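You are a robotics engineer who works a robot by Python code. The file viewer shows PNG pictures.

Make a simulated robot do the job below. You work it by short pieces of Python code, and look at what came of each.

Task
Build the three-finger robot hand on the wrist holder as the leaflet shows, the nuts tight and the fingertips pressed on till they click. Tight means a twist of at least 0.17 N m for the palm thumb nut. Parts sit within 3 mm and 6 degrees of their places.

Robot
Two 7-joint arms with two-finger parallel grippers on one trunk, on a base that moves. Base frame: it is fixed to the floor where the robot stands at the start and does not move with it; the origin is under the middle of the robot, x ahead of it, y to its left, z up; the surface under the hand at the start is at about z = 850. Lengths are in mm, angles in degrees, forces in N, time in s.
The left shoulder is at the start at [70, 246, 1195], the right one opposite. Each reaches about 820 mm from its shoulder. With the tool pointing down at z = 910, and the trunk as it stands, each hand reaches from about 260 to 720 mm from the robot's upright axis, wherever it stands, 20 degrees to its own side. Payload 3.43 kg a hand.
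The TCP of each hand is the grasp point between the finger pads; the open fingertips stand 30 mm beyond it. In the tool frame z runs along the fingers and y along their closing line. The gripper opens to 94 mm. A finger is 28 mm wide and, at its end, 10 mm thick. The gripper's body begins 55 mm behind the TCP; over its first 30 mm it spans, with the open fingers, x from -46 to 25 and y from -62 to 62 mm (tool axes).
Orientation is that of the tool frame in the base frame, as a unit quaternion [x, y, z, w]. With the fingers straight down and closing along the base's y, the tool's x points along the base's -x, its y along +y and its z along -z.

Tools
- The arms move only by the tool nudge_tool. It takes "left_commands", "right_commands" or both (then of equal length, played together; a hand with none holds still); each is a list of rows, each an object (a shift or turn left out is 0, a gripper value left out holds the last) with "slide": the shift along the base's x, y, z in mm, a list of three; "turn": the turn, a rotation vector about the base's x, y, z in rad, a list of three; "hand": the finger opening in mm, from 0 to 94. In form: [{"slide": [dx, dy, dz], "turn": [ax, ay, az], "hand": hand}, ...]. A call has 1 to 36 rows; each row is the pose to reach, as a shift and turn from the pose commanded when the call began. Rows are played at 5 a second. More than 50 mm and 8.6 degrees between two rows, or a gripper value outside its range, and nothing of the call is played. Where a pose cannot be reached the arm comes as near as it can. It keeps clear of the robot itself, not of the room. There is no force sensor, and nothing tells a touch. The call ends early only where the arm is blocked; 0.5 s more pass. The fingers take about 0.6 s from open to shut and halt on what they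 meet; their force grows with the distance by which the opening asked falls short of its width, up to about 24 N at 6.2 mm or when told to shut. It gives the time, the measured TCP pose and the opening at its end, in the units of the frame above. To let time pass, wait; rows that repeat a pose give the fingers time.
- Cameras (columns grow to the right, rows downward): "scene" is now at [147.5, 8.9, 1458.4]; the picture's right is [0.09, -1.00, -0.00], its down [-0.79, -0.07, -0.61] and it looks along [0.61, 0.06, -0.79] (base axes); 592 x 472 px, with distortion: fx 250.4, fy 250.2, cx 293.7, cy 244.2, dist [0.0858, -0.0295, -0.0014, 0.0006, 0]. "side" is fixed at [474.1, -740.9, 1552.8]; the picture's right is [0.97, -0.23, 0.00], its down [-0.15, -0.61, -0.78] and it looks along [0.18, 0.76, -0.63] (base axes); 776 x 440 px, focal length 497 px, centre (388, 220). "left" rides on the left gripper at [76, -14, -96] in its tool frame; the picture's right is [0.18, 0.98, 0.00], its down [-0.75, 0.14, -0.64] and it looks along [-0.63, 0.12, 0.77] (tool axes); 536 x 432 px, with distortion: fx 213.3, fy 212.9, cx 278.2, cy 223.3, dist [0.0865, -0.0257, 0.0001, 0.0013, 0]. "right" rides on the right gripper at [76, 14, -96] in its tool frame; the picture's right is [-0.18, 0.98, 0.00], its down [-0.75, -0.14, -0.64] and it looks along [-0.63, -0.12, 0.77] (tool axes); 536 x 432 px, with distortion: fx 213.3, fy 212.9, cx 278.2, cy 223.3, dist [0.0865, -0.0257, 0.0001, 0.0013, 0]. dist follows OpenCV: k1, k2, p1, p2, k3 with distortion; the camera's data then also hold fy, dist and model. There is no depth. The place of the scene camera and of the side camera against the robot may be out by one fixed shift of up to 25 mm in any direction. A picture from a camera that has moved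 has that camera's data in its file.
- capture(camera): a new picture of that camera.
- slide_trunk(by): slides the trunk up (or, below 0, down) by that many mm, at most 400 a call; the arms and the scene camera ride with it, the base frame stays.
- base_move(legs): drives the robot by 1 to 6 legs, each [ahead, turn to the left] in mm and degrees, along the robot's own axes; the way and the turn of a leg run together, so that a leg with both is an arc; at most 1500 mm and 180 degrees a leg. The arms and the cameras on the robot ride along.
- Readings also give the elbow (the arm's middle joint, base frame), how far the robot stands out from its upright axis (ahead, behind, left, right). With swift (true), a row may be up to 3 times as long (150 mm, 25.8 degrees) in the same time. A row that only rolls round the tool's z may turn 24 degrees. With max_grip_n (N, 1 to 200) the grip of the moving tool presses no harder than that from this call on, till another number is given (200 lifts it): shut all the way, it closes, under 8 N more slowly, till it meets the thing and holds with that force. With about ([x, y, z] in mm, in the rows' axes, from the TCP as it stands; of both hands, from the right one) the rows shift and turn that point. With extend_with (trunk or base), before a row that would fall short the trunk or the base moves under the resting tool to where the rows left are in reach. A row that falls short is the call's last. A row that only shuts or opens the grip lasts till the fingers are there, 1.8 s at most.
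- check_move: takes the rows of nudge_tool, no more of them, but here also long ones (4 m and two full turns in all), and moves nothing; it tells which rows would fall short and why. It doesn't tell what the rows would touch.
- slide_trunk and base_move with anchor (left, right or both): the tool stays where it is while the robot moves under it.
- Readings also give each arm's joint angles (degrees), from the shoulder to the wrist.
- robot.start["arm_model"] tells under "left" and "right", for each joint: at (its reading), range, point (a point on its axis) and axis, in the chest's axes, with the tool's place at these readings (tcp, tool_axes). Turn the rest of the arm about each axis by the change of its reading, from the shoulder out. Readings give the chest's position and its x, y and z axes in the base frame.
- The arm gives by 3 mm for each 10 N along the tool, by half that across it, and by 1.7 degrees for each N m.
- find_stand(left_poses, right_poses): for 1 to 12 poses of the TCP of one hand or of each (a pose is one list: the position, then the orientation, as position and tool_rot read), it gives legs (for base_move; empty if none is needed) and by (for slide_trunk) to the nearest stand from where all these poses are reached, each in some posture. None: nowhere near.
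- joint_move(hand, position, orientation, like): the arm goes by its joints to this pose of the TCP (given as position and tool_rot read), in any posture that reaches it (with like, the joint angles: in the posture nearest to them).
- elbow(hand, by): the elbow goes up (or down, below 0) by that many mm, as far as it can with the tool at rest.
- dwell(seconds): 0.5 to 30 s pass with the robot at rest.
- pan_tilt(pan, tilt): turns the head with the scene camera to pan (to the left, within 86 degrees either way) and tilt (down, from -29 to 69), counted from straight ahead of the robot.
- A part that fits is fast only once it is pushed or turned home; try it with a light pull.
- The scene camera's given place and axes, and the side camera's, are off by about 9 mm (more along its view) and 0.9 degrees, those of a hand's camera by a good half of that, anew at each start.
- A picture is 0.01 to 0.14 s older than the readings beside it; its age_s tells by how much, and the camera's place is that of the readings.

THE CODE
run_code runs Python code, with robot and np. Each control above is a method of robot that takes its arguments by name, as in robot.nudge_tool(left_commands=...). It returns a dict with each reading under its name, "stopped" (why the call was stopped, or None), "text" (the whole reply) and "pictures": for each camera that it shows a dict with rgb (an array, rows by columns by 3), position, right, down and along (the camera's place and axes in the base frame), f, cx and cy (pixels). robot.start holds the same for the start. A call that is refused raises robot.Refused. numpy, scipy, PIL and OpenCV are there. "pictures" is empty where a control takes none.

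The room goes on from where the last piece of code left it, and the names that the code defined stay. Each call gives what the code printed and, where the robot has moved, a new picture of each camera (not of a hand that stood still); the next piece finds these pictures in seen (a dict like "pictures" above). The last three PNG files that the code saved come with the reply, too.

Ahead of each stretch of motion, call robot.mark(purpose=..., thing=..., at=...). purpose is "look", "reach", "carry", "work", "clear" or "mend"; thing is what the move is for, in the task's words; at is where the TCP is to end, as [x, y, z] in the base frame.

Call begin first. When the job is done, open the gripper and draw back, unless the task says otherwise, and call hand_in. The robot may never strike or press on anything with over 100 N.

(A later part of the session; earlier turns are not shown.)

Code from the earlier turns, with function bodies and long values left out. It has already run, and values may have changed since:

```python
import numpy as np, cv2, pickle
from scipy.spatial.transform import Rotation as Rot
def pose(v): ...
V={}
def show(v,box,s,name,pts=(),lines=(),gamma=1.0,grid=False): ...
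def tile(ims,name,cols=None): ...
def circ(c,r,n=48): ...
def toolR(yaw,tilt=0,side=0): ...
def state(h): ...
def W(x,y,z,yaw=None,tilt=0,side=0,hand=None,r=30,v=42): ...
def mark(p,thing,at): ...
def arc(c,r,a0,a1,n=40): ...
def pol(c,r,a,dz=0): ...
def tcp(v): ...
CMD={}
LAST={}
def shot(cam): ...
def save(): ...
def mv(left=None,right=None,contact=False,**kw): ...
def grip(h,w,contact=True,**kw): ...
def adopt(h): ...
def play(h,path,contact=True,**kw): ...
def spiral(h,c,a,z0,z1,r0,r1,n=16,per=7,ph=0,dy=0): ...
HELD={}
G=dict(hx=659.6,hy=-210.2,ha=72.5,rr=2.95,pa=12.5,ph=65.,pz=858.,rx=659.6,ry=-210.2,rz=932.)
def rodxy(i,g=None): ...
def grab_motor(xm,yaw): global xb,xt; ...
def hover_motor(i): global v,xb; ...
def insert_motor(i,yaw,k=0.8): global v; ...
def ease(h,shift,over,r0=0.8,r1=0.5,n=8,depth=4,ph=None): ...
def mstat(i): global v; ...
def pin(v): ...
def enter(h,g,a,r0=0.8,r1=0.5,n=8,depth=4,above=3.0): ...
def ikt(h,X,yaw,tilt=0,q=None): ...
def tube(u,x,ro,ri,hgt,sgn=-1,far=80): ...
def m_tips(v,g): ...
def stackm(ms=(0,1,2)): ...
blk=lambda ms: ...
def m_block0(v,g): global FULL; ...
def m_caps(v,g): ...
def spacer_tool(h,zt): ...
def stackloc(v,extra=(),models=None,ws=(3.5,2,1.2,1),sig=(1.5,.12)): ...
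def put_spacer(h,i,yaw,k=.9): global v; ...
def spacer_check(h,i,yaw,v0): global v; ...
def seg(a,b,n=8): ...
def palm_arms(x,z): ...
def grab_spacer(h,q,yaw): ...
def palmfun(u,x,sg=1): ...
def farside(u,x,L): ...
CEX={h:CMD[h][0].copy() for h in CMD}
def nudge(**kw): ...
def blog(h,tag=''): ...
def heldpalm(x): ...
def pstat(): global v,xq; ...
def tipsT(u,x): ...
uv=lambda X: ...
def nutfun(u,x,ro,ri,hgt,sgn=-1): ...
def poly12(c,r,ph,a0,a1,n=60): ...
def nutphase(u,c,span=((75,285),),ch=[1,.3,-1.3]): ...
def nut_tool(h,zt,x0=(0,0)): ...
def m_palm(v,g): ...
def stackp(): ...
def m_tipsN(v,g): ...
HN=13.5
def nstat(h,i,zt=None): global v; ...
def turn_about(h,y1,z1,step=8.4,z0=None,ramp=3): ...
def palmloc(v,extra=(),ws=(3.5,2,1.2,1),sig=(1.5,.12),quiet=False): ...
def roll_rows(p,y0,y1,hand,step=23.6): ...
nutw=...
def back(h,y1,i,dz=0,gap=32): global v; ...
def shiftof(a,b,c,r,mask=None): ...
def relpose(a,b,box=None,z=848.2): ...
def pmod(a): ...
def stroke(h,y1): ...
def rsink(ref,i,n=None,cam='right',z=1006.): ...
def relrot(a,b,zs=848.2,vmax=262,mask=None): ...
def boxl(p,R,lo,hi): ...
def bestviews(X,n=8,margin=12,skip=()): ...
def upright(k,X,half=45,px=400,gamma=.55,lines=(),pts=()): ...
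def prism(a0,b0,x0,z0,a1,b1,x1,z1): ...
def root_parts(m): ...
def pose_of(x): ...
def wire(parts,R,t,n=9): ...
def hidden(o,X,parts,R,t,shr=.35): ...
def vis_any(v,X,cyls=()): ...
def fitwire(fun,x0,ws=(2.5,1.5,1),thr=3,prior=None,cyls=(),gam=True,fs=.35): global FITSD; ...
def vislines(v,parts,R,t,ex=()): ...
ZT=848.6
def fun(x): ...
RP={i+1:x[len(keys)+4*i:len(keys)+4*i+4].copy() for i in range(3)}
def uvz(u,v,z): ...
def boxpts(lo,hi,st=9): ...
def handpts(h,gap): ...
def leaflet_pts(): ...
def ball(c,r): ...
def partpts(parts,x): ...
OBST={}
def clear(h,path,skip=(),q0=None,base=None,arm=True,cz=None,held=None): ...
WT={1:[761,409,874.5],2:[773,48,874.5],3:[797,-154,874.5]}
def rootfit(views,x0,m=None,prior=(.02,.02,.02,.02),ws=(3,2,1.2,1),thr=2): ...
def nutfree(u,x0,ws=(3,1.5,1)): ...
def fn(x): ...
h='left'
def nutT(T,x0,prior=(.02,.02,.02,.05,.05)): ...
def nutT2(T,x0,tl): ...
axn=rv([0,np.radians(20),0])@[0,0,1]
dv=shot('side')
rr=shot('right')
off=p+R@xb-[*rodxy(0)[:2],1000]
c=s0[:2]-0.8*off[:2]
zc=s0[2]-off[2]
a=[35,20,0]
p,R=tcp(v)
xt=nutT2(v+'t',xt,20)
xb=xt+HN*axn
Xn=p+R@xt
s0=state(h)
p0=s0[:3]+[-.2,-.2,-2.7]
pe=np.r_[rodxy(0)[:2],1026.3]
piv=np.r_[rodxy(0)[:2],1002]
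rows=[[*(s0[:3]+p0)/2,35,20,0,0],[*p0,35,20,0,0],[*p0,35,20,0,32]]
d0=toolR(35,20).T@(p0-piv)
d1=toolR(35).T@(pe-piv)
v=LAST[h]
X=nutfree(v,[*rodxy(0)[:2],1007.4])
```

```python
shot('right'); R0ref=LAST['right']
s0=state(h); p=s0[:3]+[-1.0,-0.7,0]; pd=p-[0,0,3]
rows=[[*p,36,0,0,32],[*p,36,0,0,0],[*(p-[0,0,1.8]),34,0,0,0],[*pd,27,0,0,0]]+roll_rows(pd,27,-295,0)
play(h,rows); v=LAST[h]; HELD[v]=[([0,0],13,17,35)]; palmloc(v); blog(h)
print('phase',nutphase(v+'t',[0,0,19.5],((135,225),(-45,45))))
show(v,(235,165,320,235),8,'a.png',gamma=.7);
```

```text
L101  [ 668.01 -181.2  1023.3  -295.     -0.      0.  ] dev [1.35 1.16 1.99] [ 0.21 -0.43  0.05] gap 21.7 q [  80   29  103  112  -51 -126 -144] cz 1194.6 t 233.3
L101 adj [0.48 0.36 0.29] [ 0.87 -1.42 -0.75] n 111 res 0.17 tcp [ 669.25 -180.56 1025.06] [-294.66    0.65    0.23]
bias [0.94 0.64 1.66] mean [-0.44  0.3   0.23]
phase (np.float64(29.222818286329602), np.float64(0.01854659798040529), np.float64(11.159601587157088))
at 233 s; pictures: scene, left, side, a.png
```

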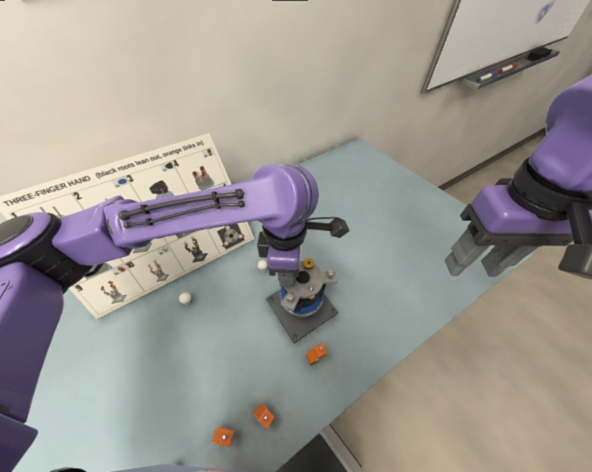

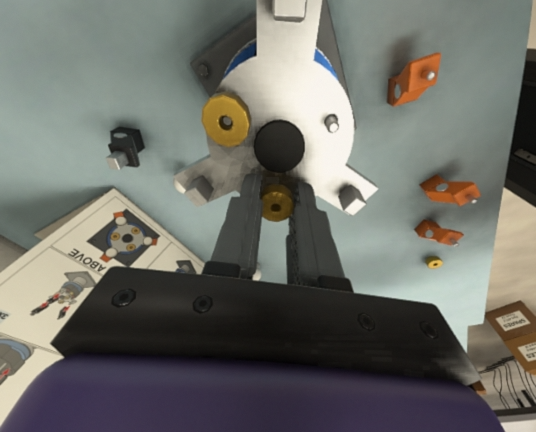

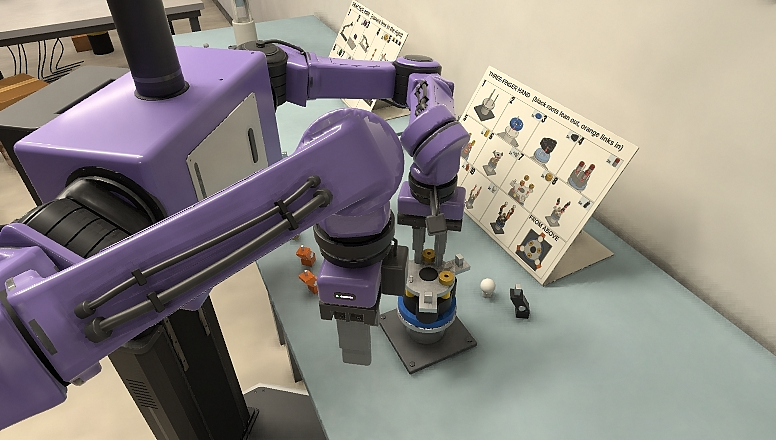

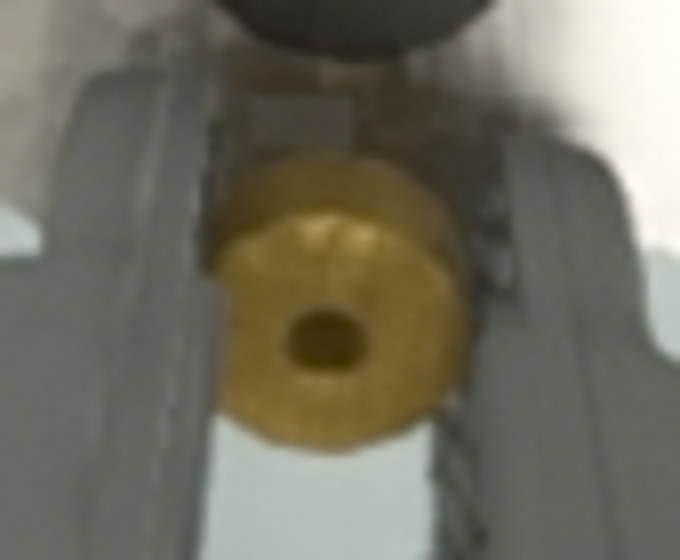

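```python
s0=state(h); p=np.r_[s0[:2]+[.2,0],1025.8]
play(h,[[*p,-295,0,0,0],[*p,-295,0,0,32]]+roll_rows(p,-295,35,32)); v=LAST[h]; HELD[v]=[]; palmloc(v); blog(h); ZN=nutw(v,0,1007)-.6
for y1,yb in[(-310,50)]:
    ph,lag,gp=stroke(h,y1)
    if abs(ph)>7 or gp>21.95: break
    ZN=back(h,yb,0)-.6
v=LAST[h]; show(v,(235,165,320,235),8,'a.png',gamma=.7);
```

```text
L102  [ 668.21 -181.2  1025.8    35.     -0.      0.  ] dev [0.59 1.8  0.15] [ 0.35 -0.06 -0.02] gap 31.4 q [138  12  46 111 -30 -63 143] cz 1197.0 t 237.3
L102 adj [-0.23  0.17 -0.13] [-0.27 -0.38  0.36] n 88 res 0.12 tcp [ 668.36 -180.28 1025.93] [34.85 -0.03  0.16]
bias [-0.14  0.92  0.03] mean [-0.42  0.35  0.21]
nut top z [1008.19] 0.2294181833553146 61 phase [ 8.14  0.09 11.01]
L103  [ 668.21 -181.2  1025.8  -310.     -0.      0.  ] dev [-0.08  0.67 -0.05] [ 0.2  -0.11 -0.19] gap 21.2 q [  76   28  106  111  -51 -130 -157] cz 1199.1 t 241.3
  phase in tool -3.5 0.07 lag -0.2 -0.19 gap 21.2
L104  [ 668.21 -181.2  1025.8    50.     -0.      0.  ] dev [-0.71 -0.46  0.22] [ 0.37 -0.07 -0.19] gap 31.5 q [142   9  43 111 -25 -60 153] cz 1197.3 t 245.5
L104 adj [0.53 0.34 0.06] [ 1.18 -1.04 -0.16] n 98 res 0.15 tcp [ 668.04 -181.77 1026.27] [49.87  0.51  0.79]
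nut top z [1007.22] 0.23714045775243425 61 phase [21.92  0.09 11.15]
at 245 s; pictures: scene, left, side, a.png
```

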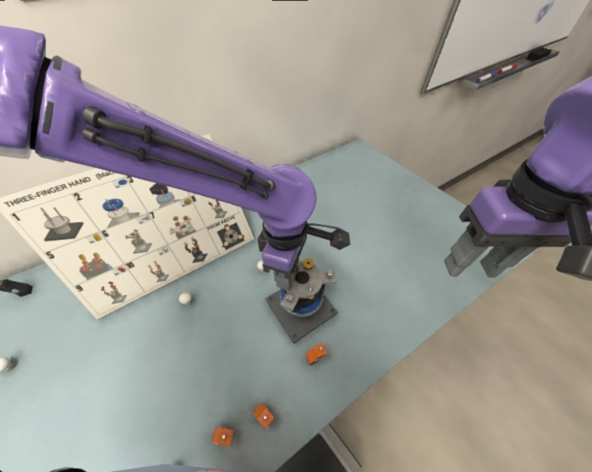

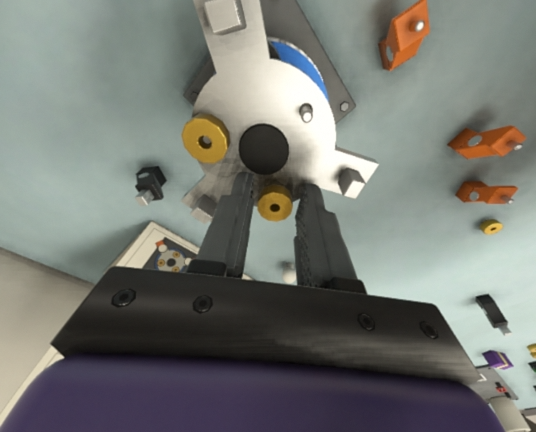

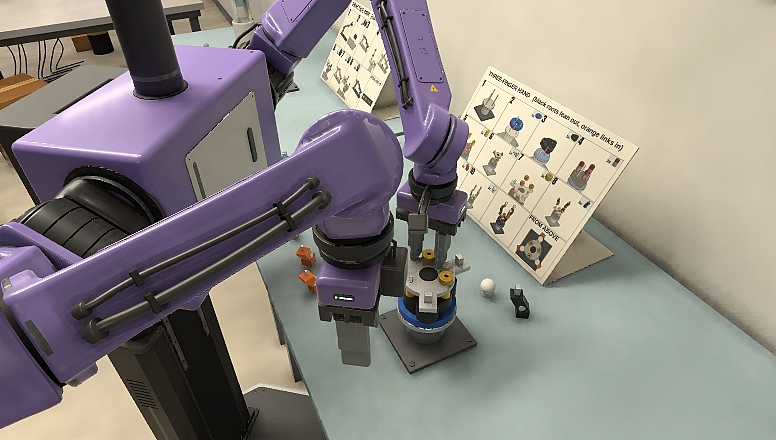

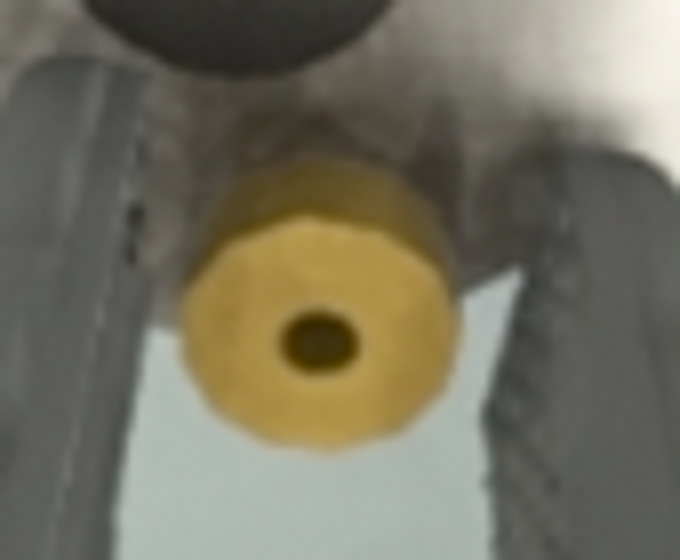

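```python
def release(h,i,gap=32):
    global v
    a=LAST[h]; grip(h,gap); v=LAST[h]; sb=relrot(a,v)[0][2]; HELD[v]=[]; palmloc(v,quiet=True); nutw(v,i,ZN)
    print('  spring-back %.2f deg = %.2f N m; fingers at phase %.1f'%(sb,-sb/1.7,state(h)[3]%30)); return -sb/1.7
def rollback(h,y1,i,gap=32):
    global v
    s0=state(h); play(h,roll_rows(s0[:3],s0[3],y1,gap)); v=LAST[h]; HELD[v]=[]; palmloc(v,quiet=True); return nutw(v,i,ZN)
ph,lag,gp=stroke(h,-295); ZN=back(h,35,0)-.6
ph,lag,gp=stroke(h,-310); tq=release(h,0)
show(v,(235,165,320,235),8,'a.png',gamma=.7);
```

```text
L105  [ 668.21 -181.2  1025.8  -295.     -0.      0.  ] dev [ 0.21 -0.42 -0.31] [ 0.31 -0.33 -0.09] gap 21.7 q [  81   29  102  111  -51 -125 -144] cz 1195.2 t 249.5
  phase in tool -1.5 0.06 lag -0.07 -0.08 gap 21.7
L106  [ 668.21 -181.2  1025.8    35.     -0.      0.  ] dev [-0.18  0.16  0.1 ] [ 0.41 -0.04 -0.12] gap 31.3 q [139  11  46 111 -29 -63 142] cz 1197.3 t 253.3
L106 adj [-0.18  0.11 -0.08] [-0.62 -0.02  0.5 ] n 84 res 0.11 tcp [ 667.3  -181.43 1026.11] [34.8   0.07  0.23]
nut top z [1006.38] 0.24138847133888233 61 phase [ 8.27  0.09 11.02]
L107  [ 668.21 -181.2  1025.8  -310.     -0.      0.  ] dev [-0.35  0.53 -0.35] [ 0.33 -0.2  -0.41] gap 21.6 q [  77   28  105  111  -51 -129 -158] cz 1197.6 t 257.3
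  phase in tool -1.5 0.07 lag -0.46 -0.41 gap 21.6
L108  [ 668.21 -181.2  1025.8  -310.     -0.      0.  ] dev [-0.06  0.46  1.2 ] [ 0.31 -0.35 -0.  ] gap 31.5 q [  77   28  105  112  -51 -129 -157] cz 1198.5 t 257.8
nut top z [1005.25] 0.23661616429249185 61 phase [19.45  0.09 11.18]
  spring-back 0.18 deg = -0.11 N m; fingers at phase 20.0
at 258 s; pictures: scene, side, a.png
```

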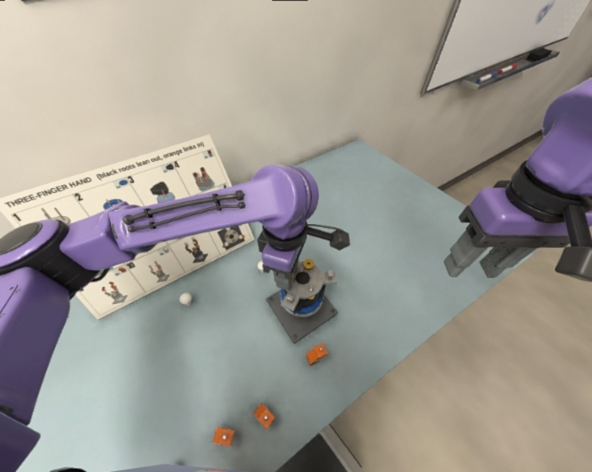

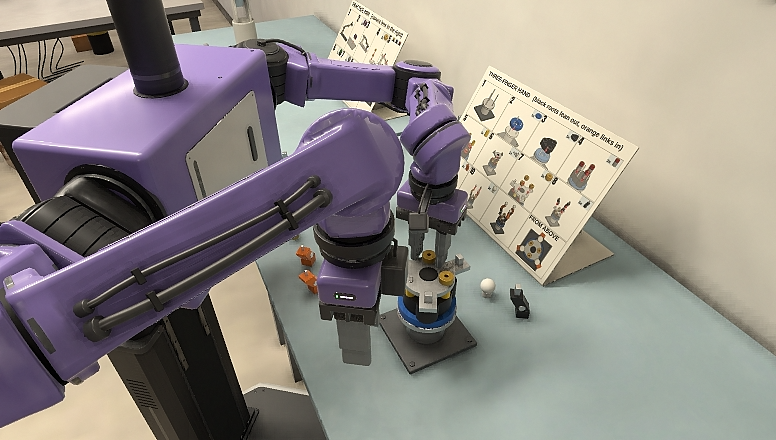

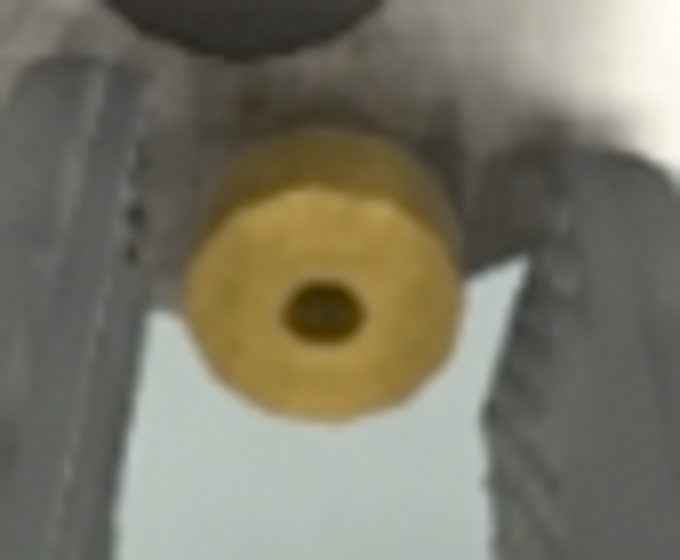

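```python
ZN=rollback(h,50,0)-.6
ph,lag,gp=stroke(h,-145)
a=LAST[h]; HELD[a]=[([0,0],13,17,35)]; palmloc(a)
show(a,(235,165,320,235),8,'a.png',gamma=.7);
```

```text
L109  [ 668.21 -181.2  1025.8    50.     -0.      0.  ] dev [-1.05  0.28  0.03] [ 0.3  -0.05  0.  ] gap 31.5 q [141   9  43 112 -26 -60 154] cz 1198.1 t 261.6
nut top z [1005.29] 0.24501319641019537 61 phase [20.14  0.07 11.08]
L110  [ 668.21 -181.2  1025.8  -145.     -0.      0.  ] dev [0.49 0.43 0.73] [-0.36  0.13  0.12] gap 21.9 q [105  29  78 112 -50 -97 -10] cz 1197.7 t 264.3
  phase in tool -5.2 0.06 lag 0.17 0.11 gap 21.9
L110 adj [0.01 0.15 0.06] [ 0.72  0.88 -0.12] n 39 res 0.14 tcp [ 669.23 -179.91 1026.53] [-144.83    0.43    0.12]
at 264 s; pictures: scene, left, side, a.png
```

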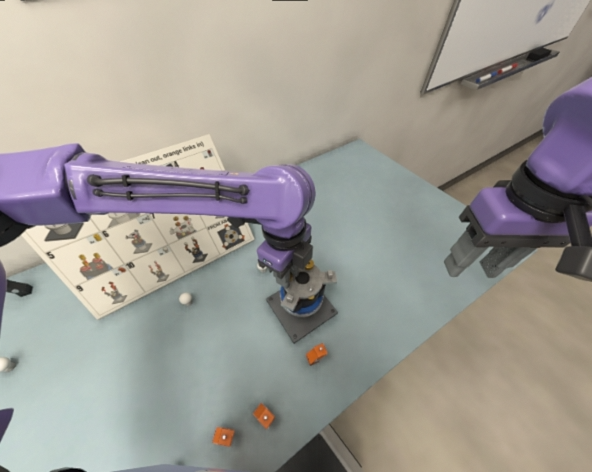

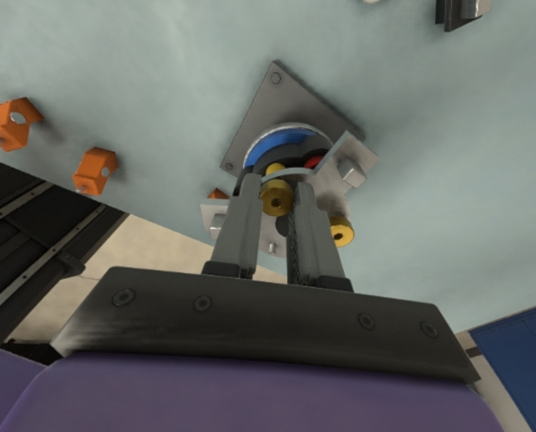

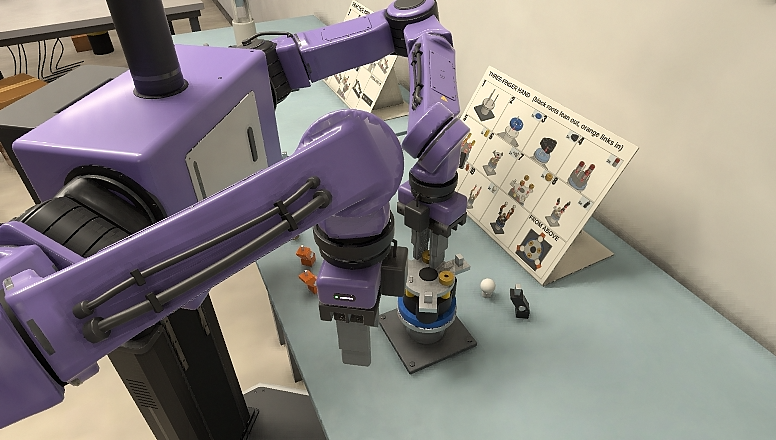

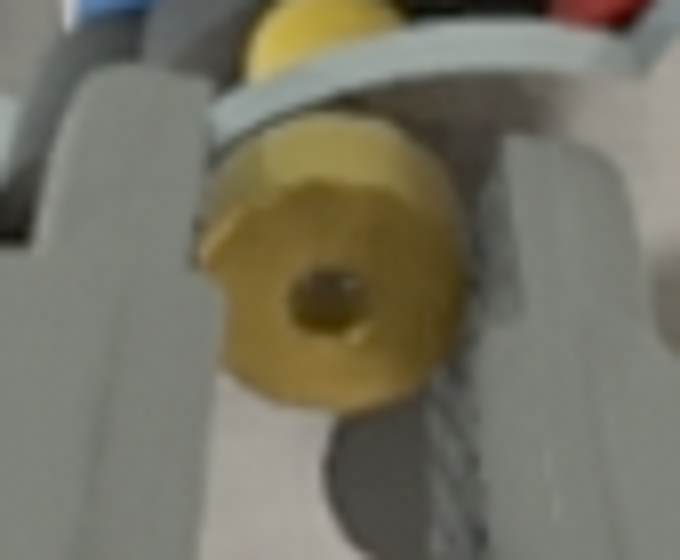

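```python
s0=state(h); p=s0[:3]
play(h,[[*p,y,0,0,0] for y in np.linspace(-145,-175,5)[1:]]); a=LAST[h]; print(nutphase(a+'t',[0,0,21.5],((135,225),(-45,45))))
tq=release(h,0,36); print(relrot(a,v))
tile([show(k,[235,165,320,230],9,None,gamma=.6) for k in(a,v)],'a.png')
```

```text
L111  [ 668.21 -181.2  1025.8  -175.     -0.      0.  ] dev [0.32 0.83 0.4 ] [0.01 0.41 0.3 ] gap 21.8 q [ 100   30   83  111  -50 -102  -37] cz 1198.8 t 265.6
(np.float64(29.051435102380943), np.float64(0.07607276703395317), np.float64(10.891500889645332))
L112  [ 668.21 -181.2  1025.8  -175.     -0.      0.  ] dev [0.78 0.79 0.65] [ 0.    0.41 -0.24] gap 36.6 q [ 100   30   83  111  -50 -102  -37] cz 1198.8 t 266.1
nut top z [1004.05] 0.3362005255777551 54 phase [ 6.72  0.09 10.63]
  spring-back -0.65 deg = 0.38 N m; fingers at phase 5.0
(array([-0.04, -0.01, -0.65,  0.25, -0.15,  0.17]), 116)
at 266 s; pictures: scene, left, side, a.png
```

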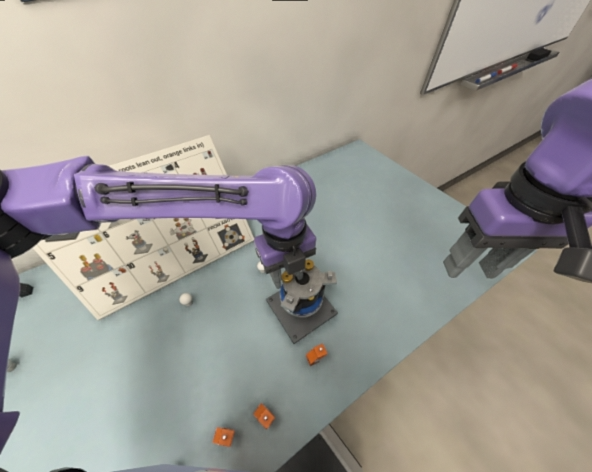

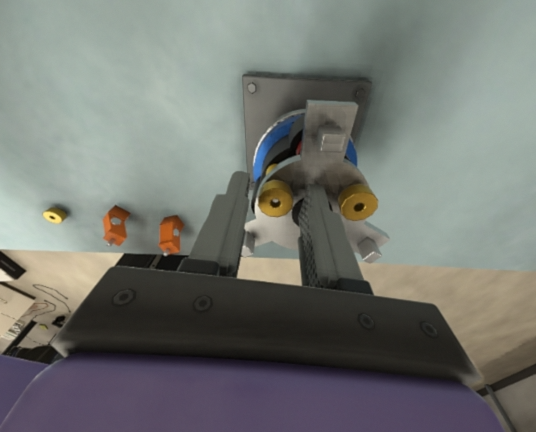

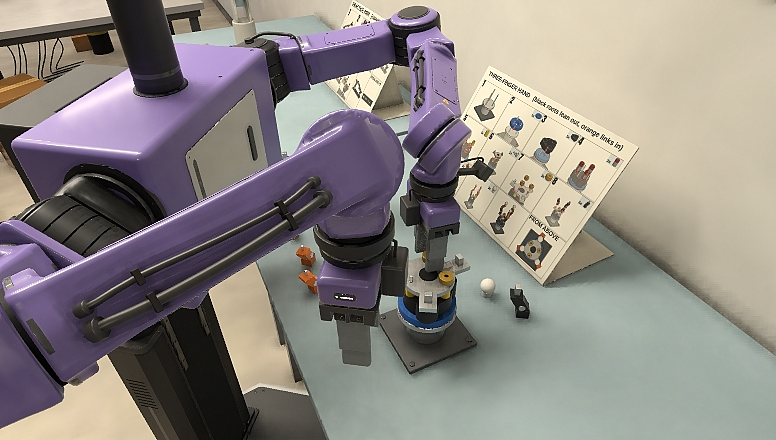

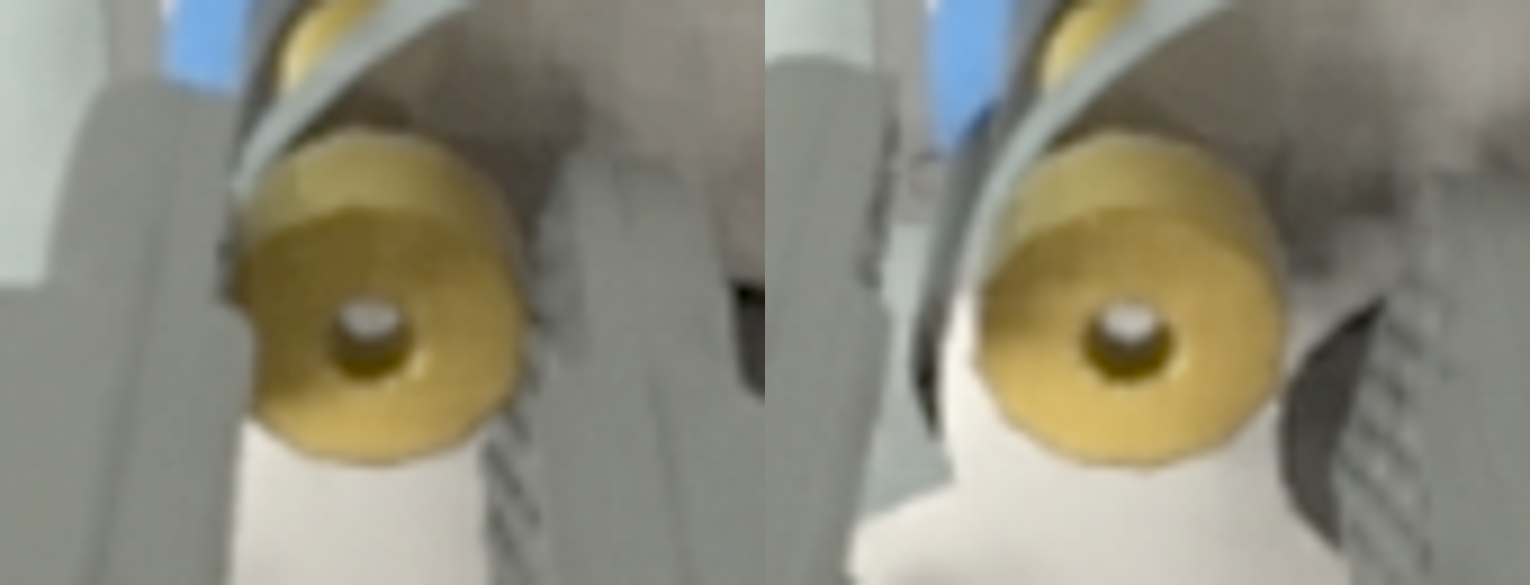

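```python
save()
for nm,X in[('a',[470,10,876]),('b',[473,-62,876]),('c',[532,-204,876])]:
    B=bestviews(X,40); S=[]
    for b in B:
        if all(abs(pmod(0)+((b[2]-s[2]+180)%360-180))>8 or abs(b[3]-s[3])>8 for s in S): S.append(b)
    S=S[:12]; print(nm,[(round(b[0],2),)+b[1:] for b in S])
    tile([upright(b[1],X,45,400,gamma=.9) for b in S],nm+'.png',4)
```

```text
a [(np.float64(1.03), 'L110', -28, 40), (np.float64(0.96), 'L48', -65, 37), (np.float64(0.74), 'R3', -91, 62), (np.float64(0.71), 'L105', -56, 37), (np.float64(0.6), 'S8', -115, 78), (np.float64(0.55), 'D1r', -89, 47), (np.float64(0.54), 'R0', -135, 64)]
b [(np.float64(1.13), 'L48', -58, 44), (np.float64(0.96), 'L80', -24, 40), (np.float64(0.86), 'L110', -14, 43), (np.float64(0.83), 'L105', -48, 43), (np.float64(0.77), 'R2', -112, 58), (np.float64(0.72), 'R3', -93, 70), (np.float64(0.59), 'D1r', -89, 50), (np.float64(0.56), 'S8', -143, 83)]
c [(np.float64(1.75), 'R15', -159, 43), (np.float64(1.45), 'L48', -36, 72), (np.float64(1.41), 'L56', 29, 54), (np.float64(1.37), 'L64', 44, 61), (np.float64(1.34), 'L107', -24, 67), (np.float64(1.32), 'R19', 42, 80), (np.float64(1.31), 'L78', -40, 63), (np.float64(0.86), 'L86', -34, 53)]
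at 266 s; pictures: a.png, b.png, c.png
```

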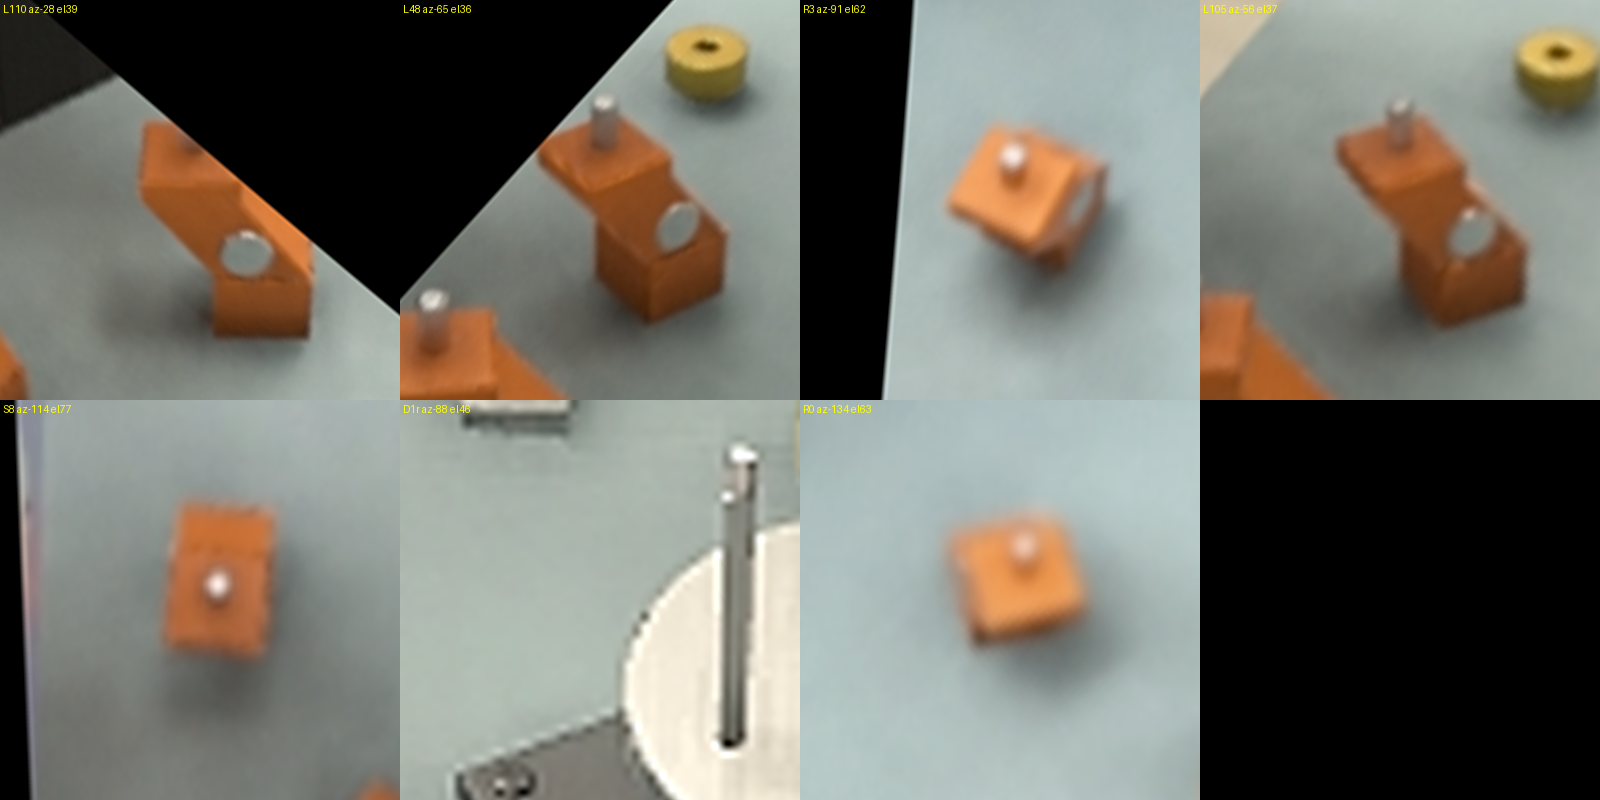

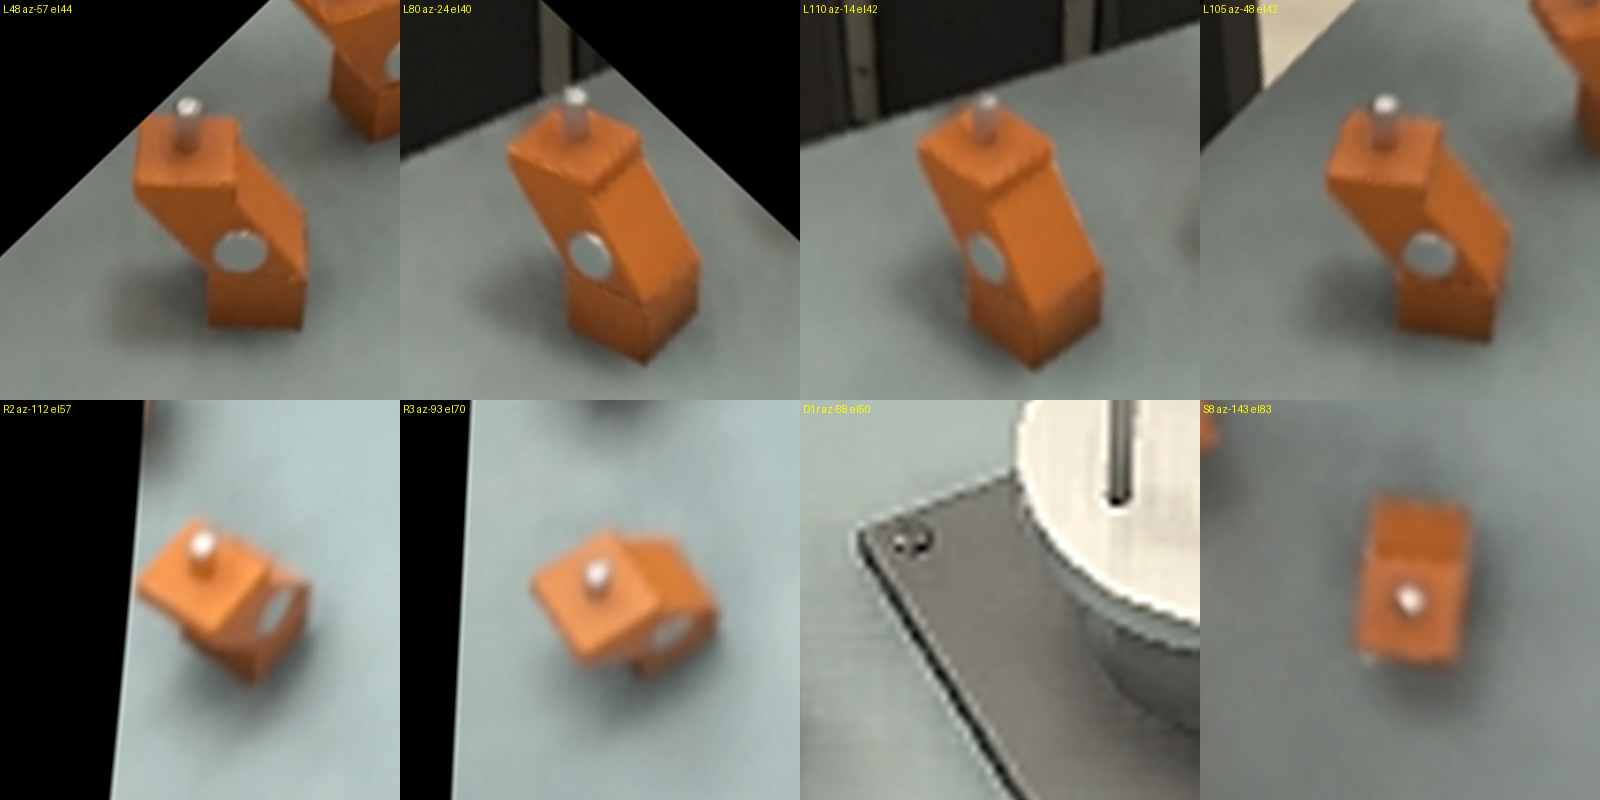

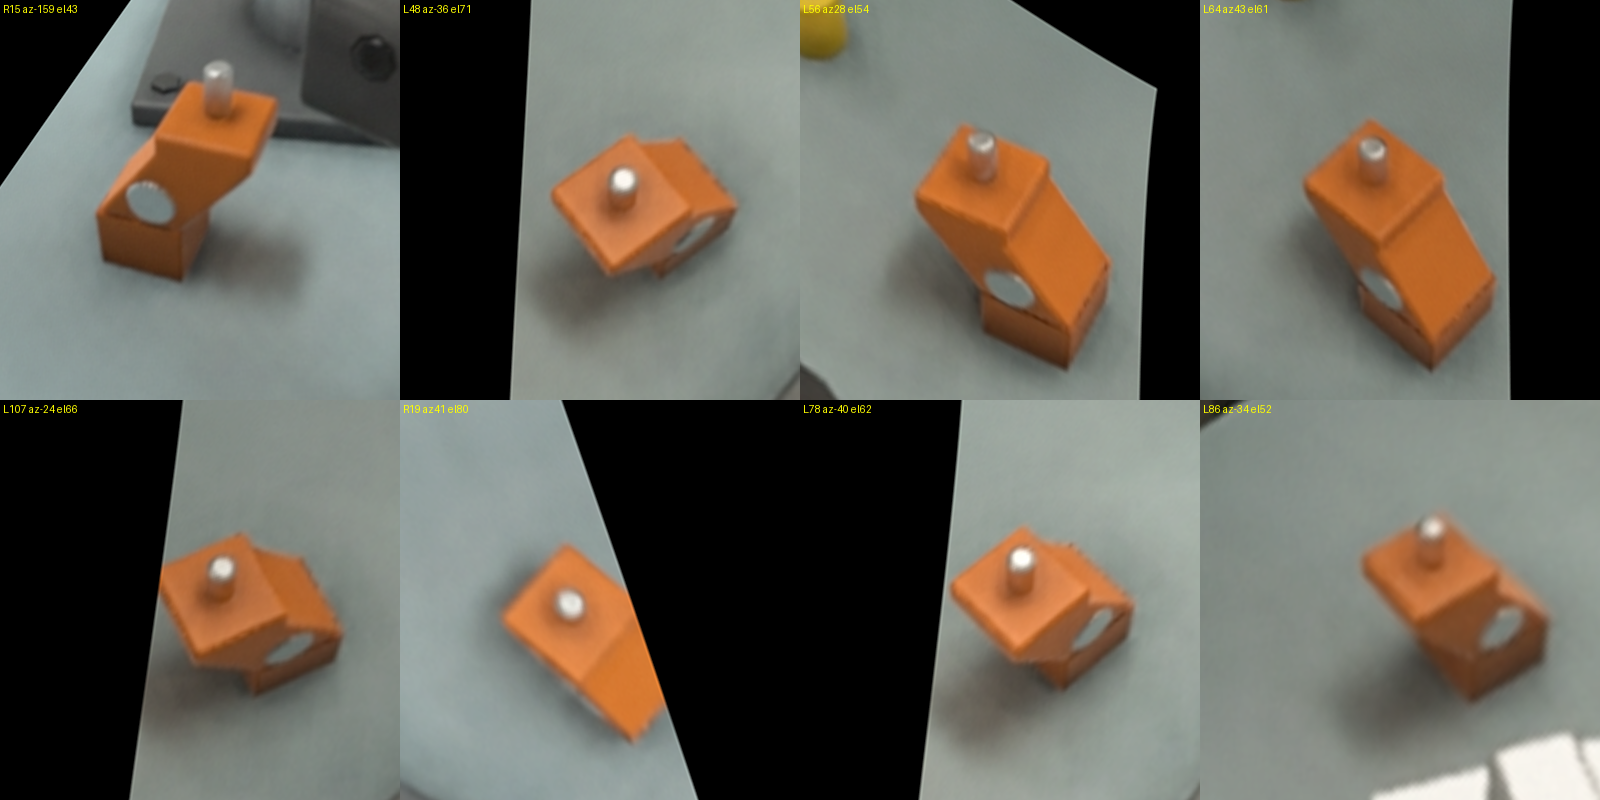

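```python
src='''
def link_parts(m): return root_parts(dict(m,pa=1,pb=1,ps=m['s'],Hp=m['H']+1))[:3]
def link_extra(v,m,R,t):
    c=np.array([m['s'],0,0]); o=(pose(V[v])[1]-t)@R-c; a=np.degrees(np.arctan2(o[1],o[0])); r=m['pr']
    L=[np.linspace(c+pol([0,0,m['H']+2],r,a+s),c+pol([0,0,m['Hp']-2],r,a+s),7) for s in(90,-90)]
    L+=[arc(c+[0,0,m['Hp']-.3],r-.3,a+120,a+240,7),arc(c+[0,0,m['H']],r,a-55,a+55,7)]
    return [C@R.T+t for C in L]
'''
open('lib14.py','w').write(src); exec(src)
LM=dict(a=10.7,b=10.75,hf=18,a2=10.55,s=16,ht=40,H=43.5,pr=3,Hp=56)
LV={1:['L110','L48','R3','L105'],2:['L48','L80','L110','L105','R2','R3'],3:['R15','L48','L56','L64','L107','L78','L86']}
LP={}
for i,(pin_,d) in {1:((472.5,4),-118),2:((473,-68),-147),3:((539.5,-206),-84)}.items():
    LP[i]=np.array([*(np.array(pin_)-16*np.array([np.cos(np.radians(d)),np.sin(np.radians(d))])),ZT,d])
keys=list(LM); allv=[(i,v) for i in LV for v in LV[i]]
def fun(x):
    m=dict(zip(keys,x[:len(keys)])); parts=link_parts(m); o=[]; n0=len(keys)
    for j,(i,v) in enumerate(allv):
        R,t=pose_of(x[n0+4*(i-1):n0+4*i]); t=t+x[n0+12+3*j:n0+15+3*j]; o.append((v,parts,R,t,link_extra(v,m,R,t)))
    return o
x0=np.r_[list(LM.values()),LP[1],LP[2],LP[3],np.zeros(3*len(allv))]
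pr=np.r_[[.1]*len(keys),[.02,.02,.5,.02]*3,[.6]*(3*len(allv))]
x,res,n=fitwire(fun,x0,ws=(3.5,2.5,1.5,1),thr=2,prior=pr)
print(res,n,{k:(round(a,2),round(b,2)) for k,a,b in zip(keys,x.tolist(),FITSD.tolist())}); print(x[len(keys):len(keys)+12].reshape(3,4))
tile([upright(v,t+R@[8,0,28],42,330,gamma=.9,lines=vislines(v,parts,R,t,ex)) for v,parts,R,t,ex in fun(x)],'a.png',6)
ims=[]
for i in WT:
    B=bestviews(np.array(WT[i])-[0,0,8],60); B.sort(key=lambda b:-b[0]*np.cos(np.radians(b[3]))**2); S=[]
    for b in B:
        if all(abs((b[2]-s[2]+180)%360-180)>8 or abs(b[3]-s[3])>8 for s in S): S.append(b)
    print(i,[(round(b[0],2),)+b[1:] for b in S[:5]]); ims+=[upright(b[1],np.array(WT[i])-[0,0,8],28,360,gamma=1.3) for b in S[:5]]
tile(ims,'b.png',5)
```

```text
0.19 2008 {'a': (11.02, 0.03), 'b': (10.39, 0.03), 'hf': (18.17, 0.12), 'a2': (10.35, 0.04), 's': (16.11, 0.04), 'ht': (40.72, 0.15), 'H': (46.7, 0.12), 'pr': (2.87, 0.03), 'Hp': (58.0, 0.16)}
[[ 481.13   19.39  848.08 -119.23]
 [ 486.05  -58.43  847.94 -150.18]
 [ 539.4  -188.41  848.36  -89.07]]
1 [(np.float64(1.09), 'L3', -164, 30), (np.float64(2.22), 'L44', -68, 56), (np.float64(0.56), 'L23', -110, 33), (np.float64(0.76), 'L2', -164, 47), (np.float64(0.56), 'L27', -135, 39)]
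2 [(np.float64(1.86), 'L76', 157, 49), (np.float64(1.79), 'L36', -119, 49), (np.float64(0.82), 'L9b', -126, 35), (np.float64(0.54), 'L105', -113, 37), (np.float64(0.51), 'R2', -138, 39)]
3 [(np.float64(1.27), 'L65', 147, 26), (np.float64(1.38), 'L36', 129, 46), (np.float64(0.71), 'L40', -161, 43), (np.float64(0.72), 'R20', -175, 45), (np.float64(0.82), 'L63', 169, 52)]
at 266 s; pictures: a.png, b.png
```

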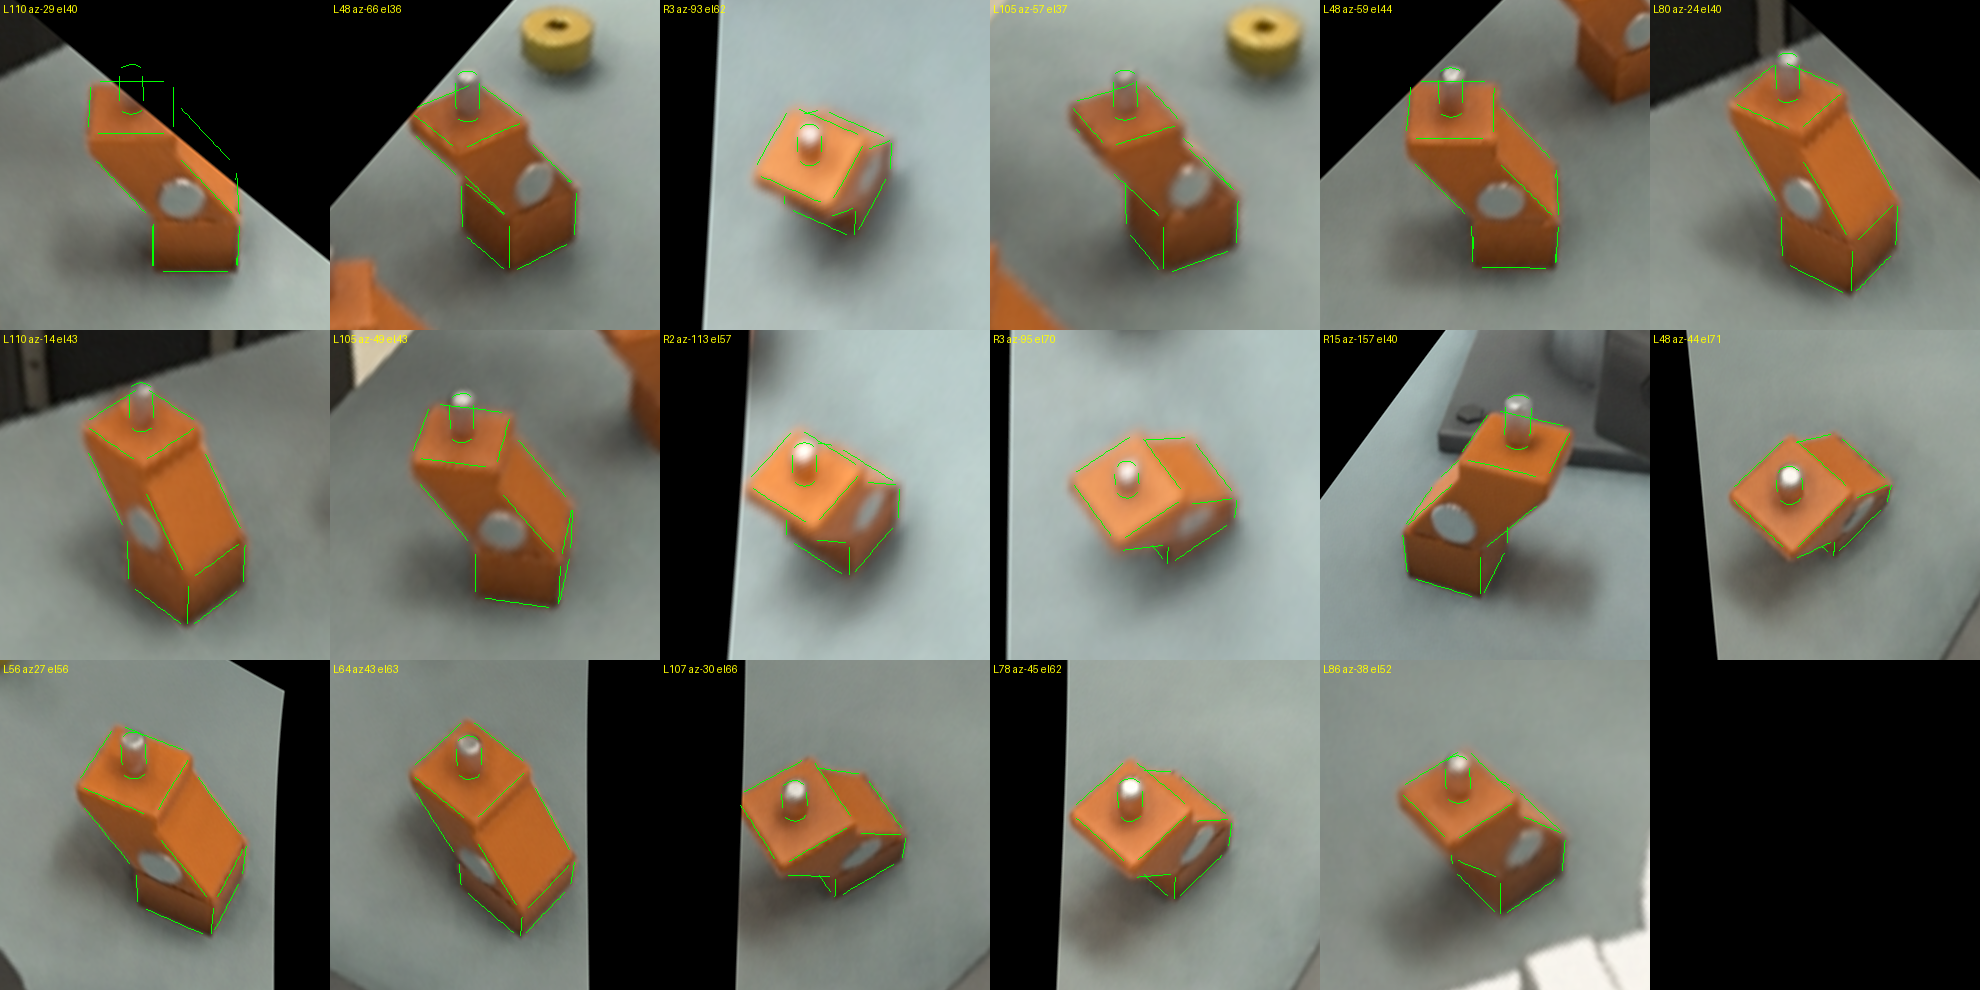

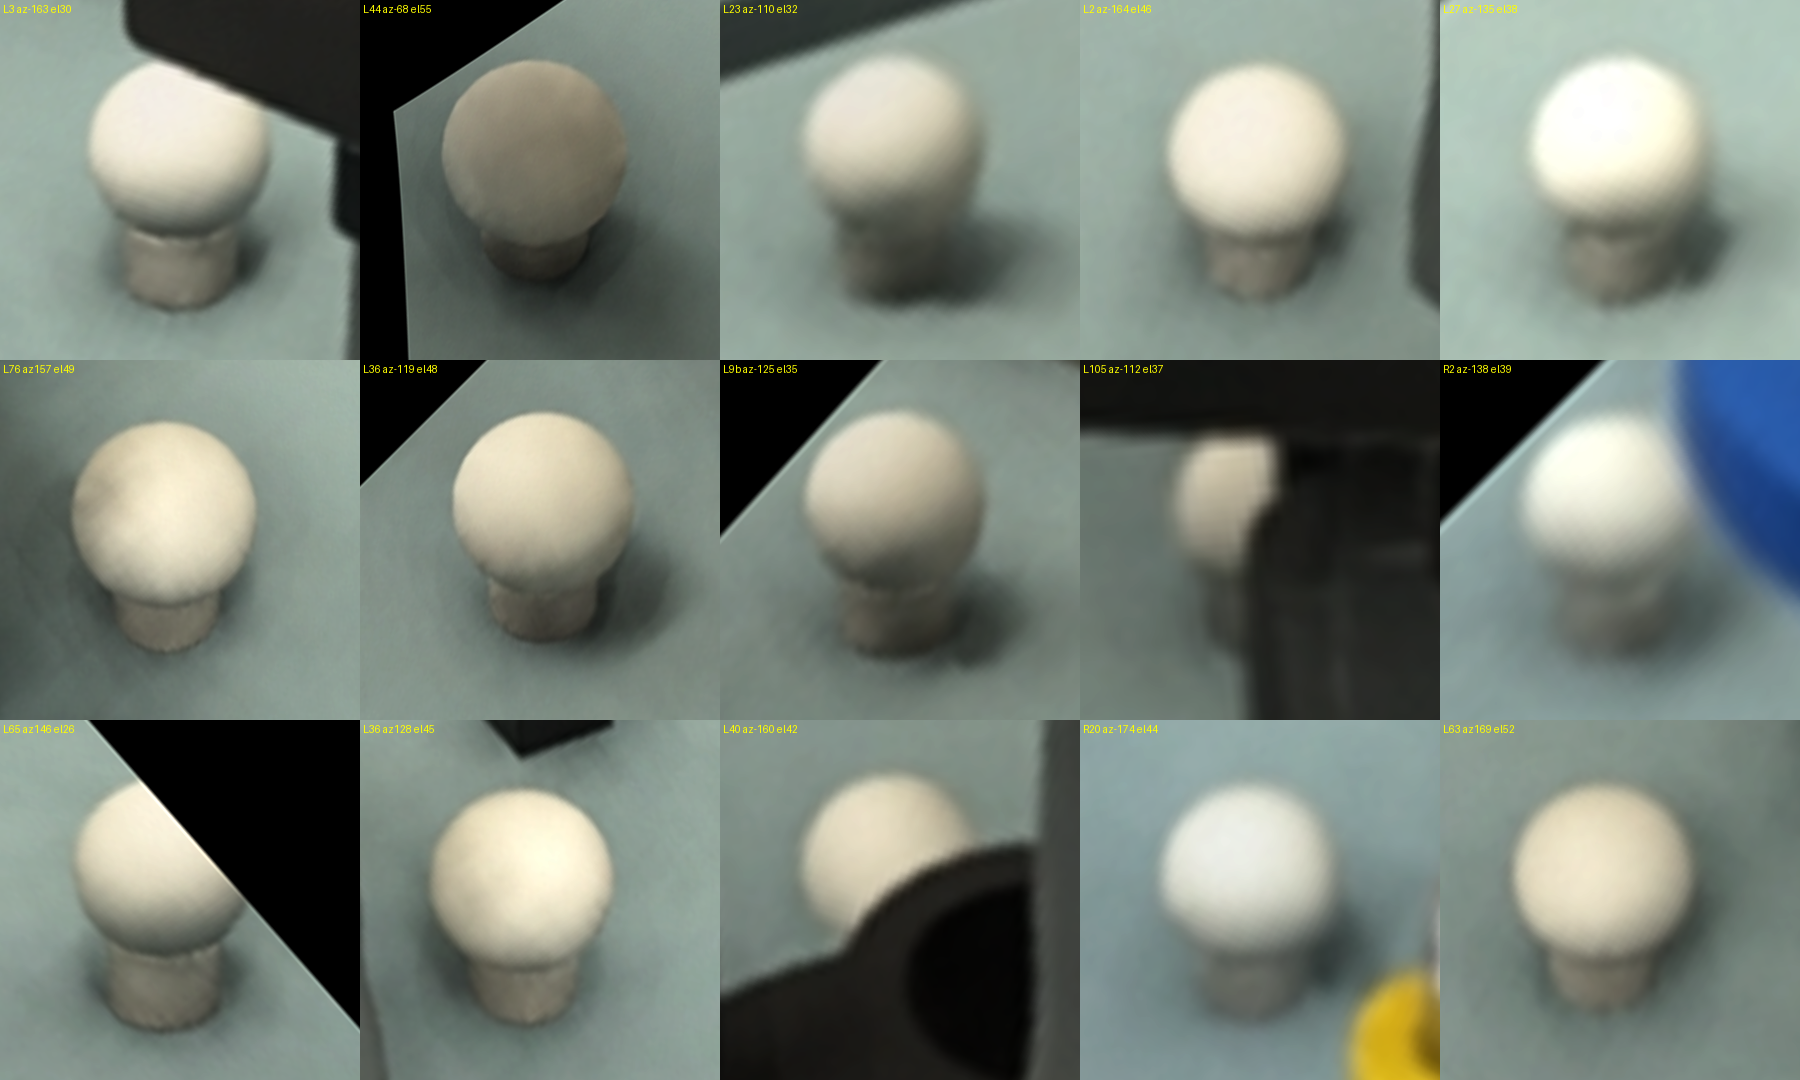

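```python
LM.update(zip(keys,x[:len(keys)].tolist())); LP={i+1:x[len(keys)+4*i:len(keys)+4*i+4].copy() for i in range(3)}; RP[2]=np.array([952.0,417.1,848.6,91.4])
for i in LP: OBST['o%d'%i]=np.vstack([partpts(link_parts(LM),LP[i]),pose_of(LP[i])[0]@[16,0,58]+LP[i][:3]])
WT={1:[761,409,875.5],2:[773,48,875.5],3:[797,-154,875.5]}
def PZ(p,yaw,tilt=0): return [float(a) for a in p]+Rot.from_matrix(toolR(yaw,tilt)).as_quat().tolist()
def at(x,e,z): R,t=pose_of(x); return R@[e,0,z]+t
hc=np.array([G['ax'],G['ay'],0])
Lp=[PZ(at(RP[1],13,63),88),PZ(pol(hc+[0,0,1090],71,12.5),12.5),PZ(pol(hc+[0,0,1090],71,252.5),-107.5),PZ([761,409,890],30),PZ(pol(hc+[0,0,1150],58,132.5),-40)]
Rp=[PZ([458.5,103,881],40),PZ([629.4,-216.8,1026],0),PZ(at(RP[3],13,63),159),PZ(pol(hc+[0,0,1090],71,132.5),132.5),PZ(at(LP[3],13,59),-89),PZ(at(LP[2],13,59),-150),PZ(at(LP[1],13,59),-119),PZ([797,-154,890],0),PZ(pol(hc+[0,0,1150],58,12.5),0)]
for l,r in[(Lp,Rp),(Lp,Rp[1:]),(Lp[:3],Rp[:4]),(Lp[:2],Rp[:4]),([],Rp)]:
    try:
        q=robot.find_stand(**({'left_poses':l} if l else {}),right_poses=r); print(q['text'][:400])
    except Exception as e: print('ERR',e)
```

```text
legs: None
by: None
legs: None
by: None
legs: None
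by: None
legs: [[0.0, -90.0], [75.0, 0.0], [0.0, 120.0]]
by: 0.0
legs: [[0.0, -90.0], [75.0, 0.0], [0.0, 120.0]]
by: -100.0
at 266 s; pictures: scene, side
```

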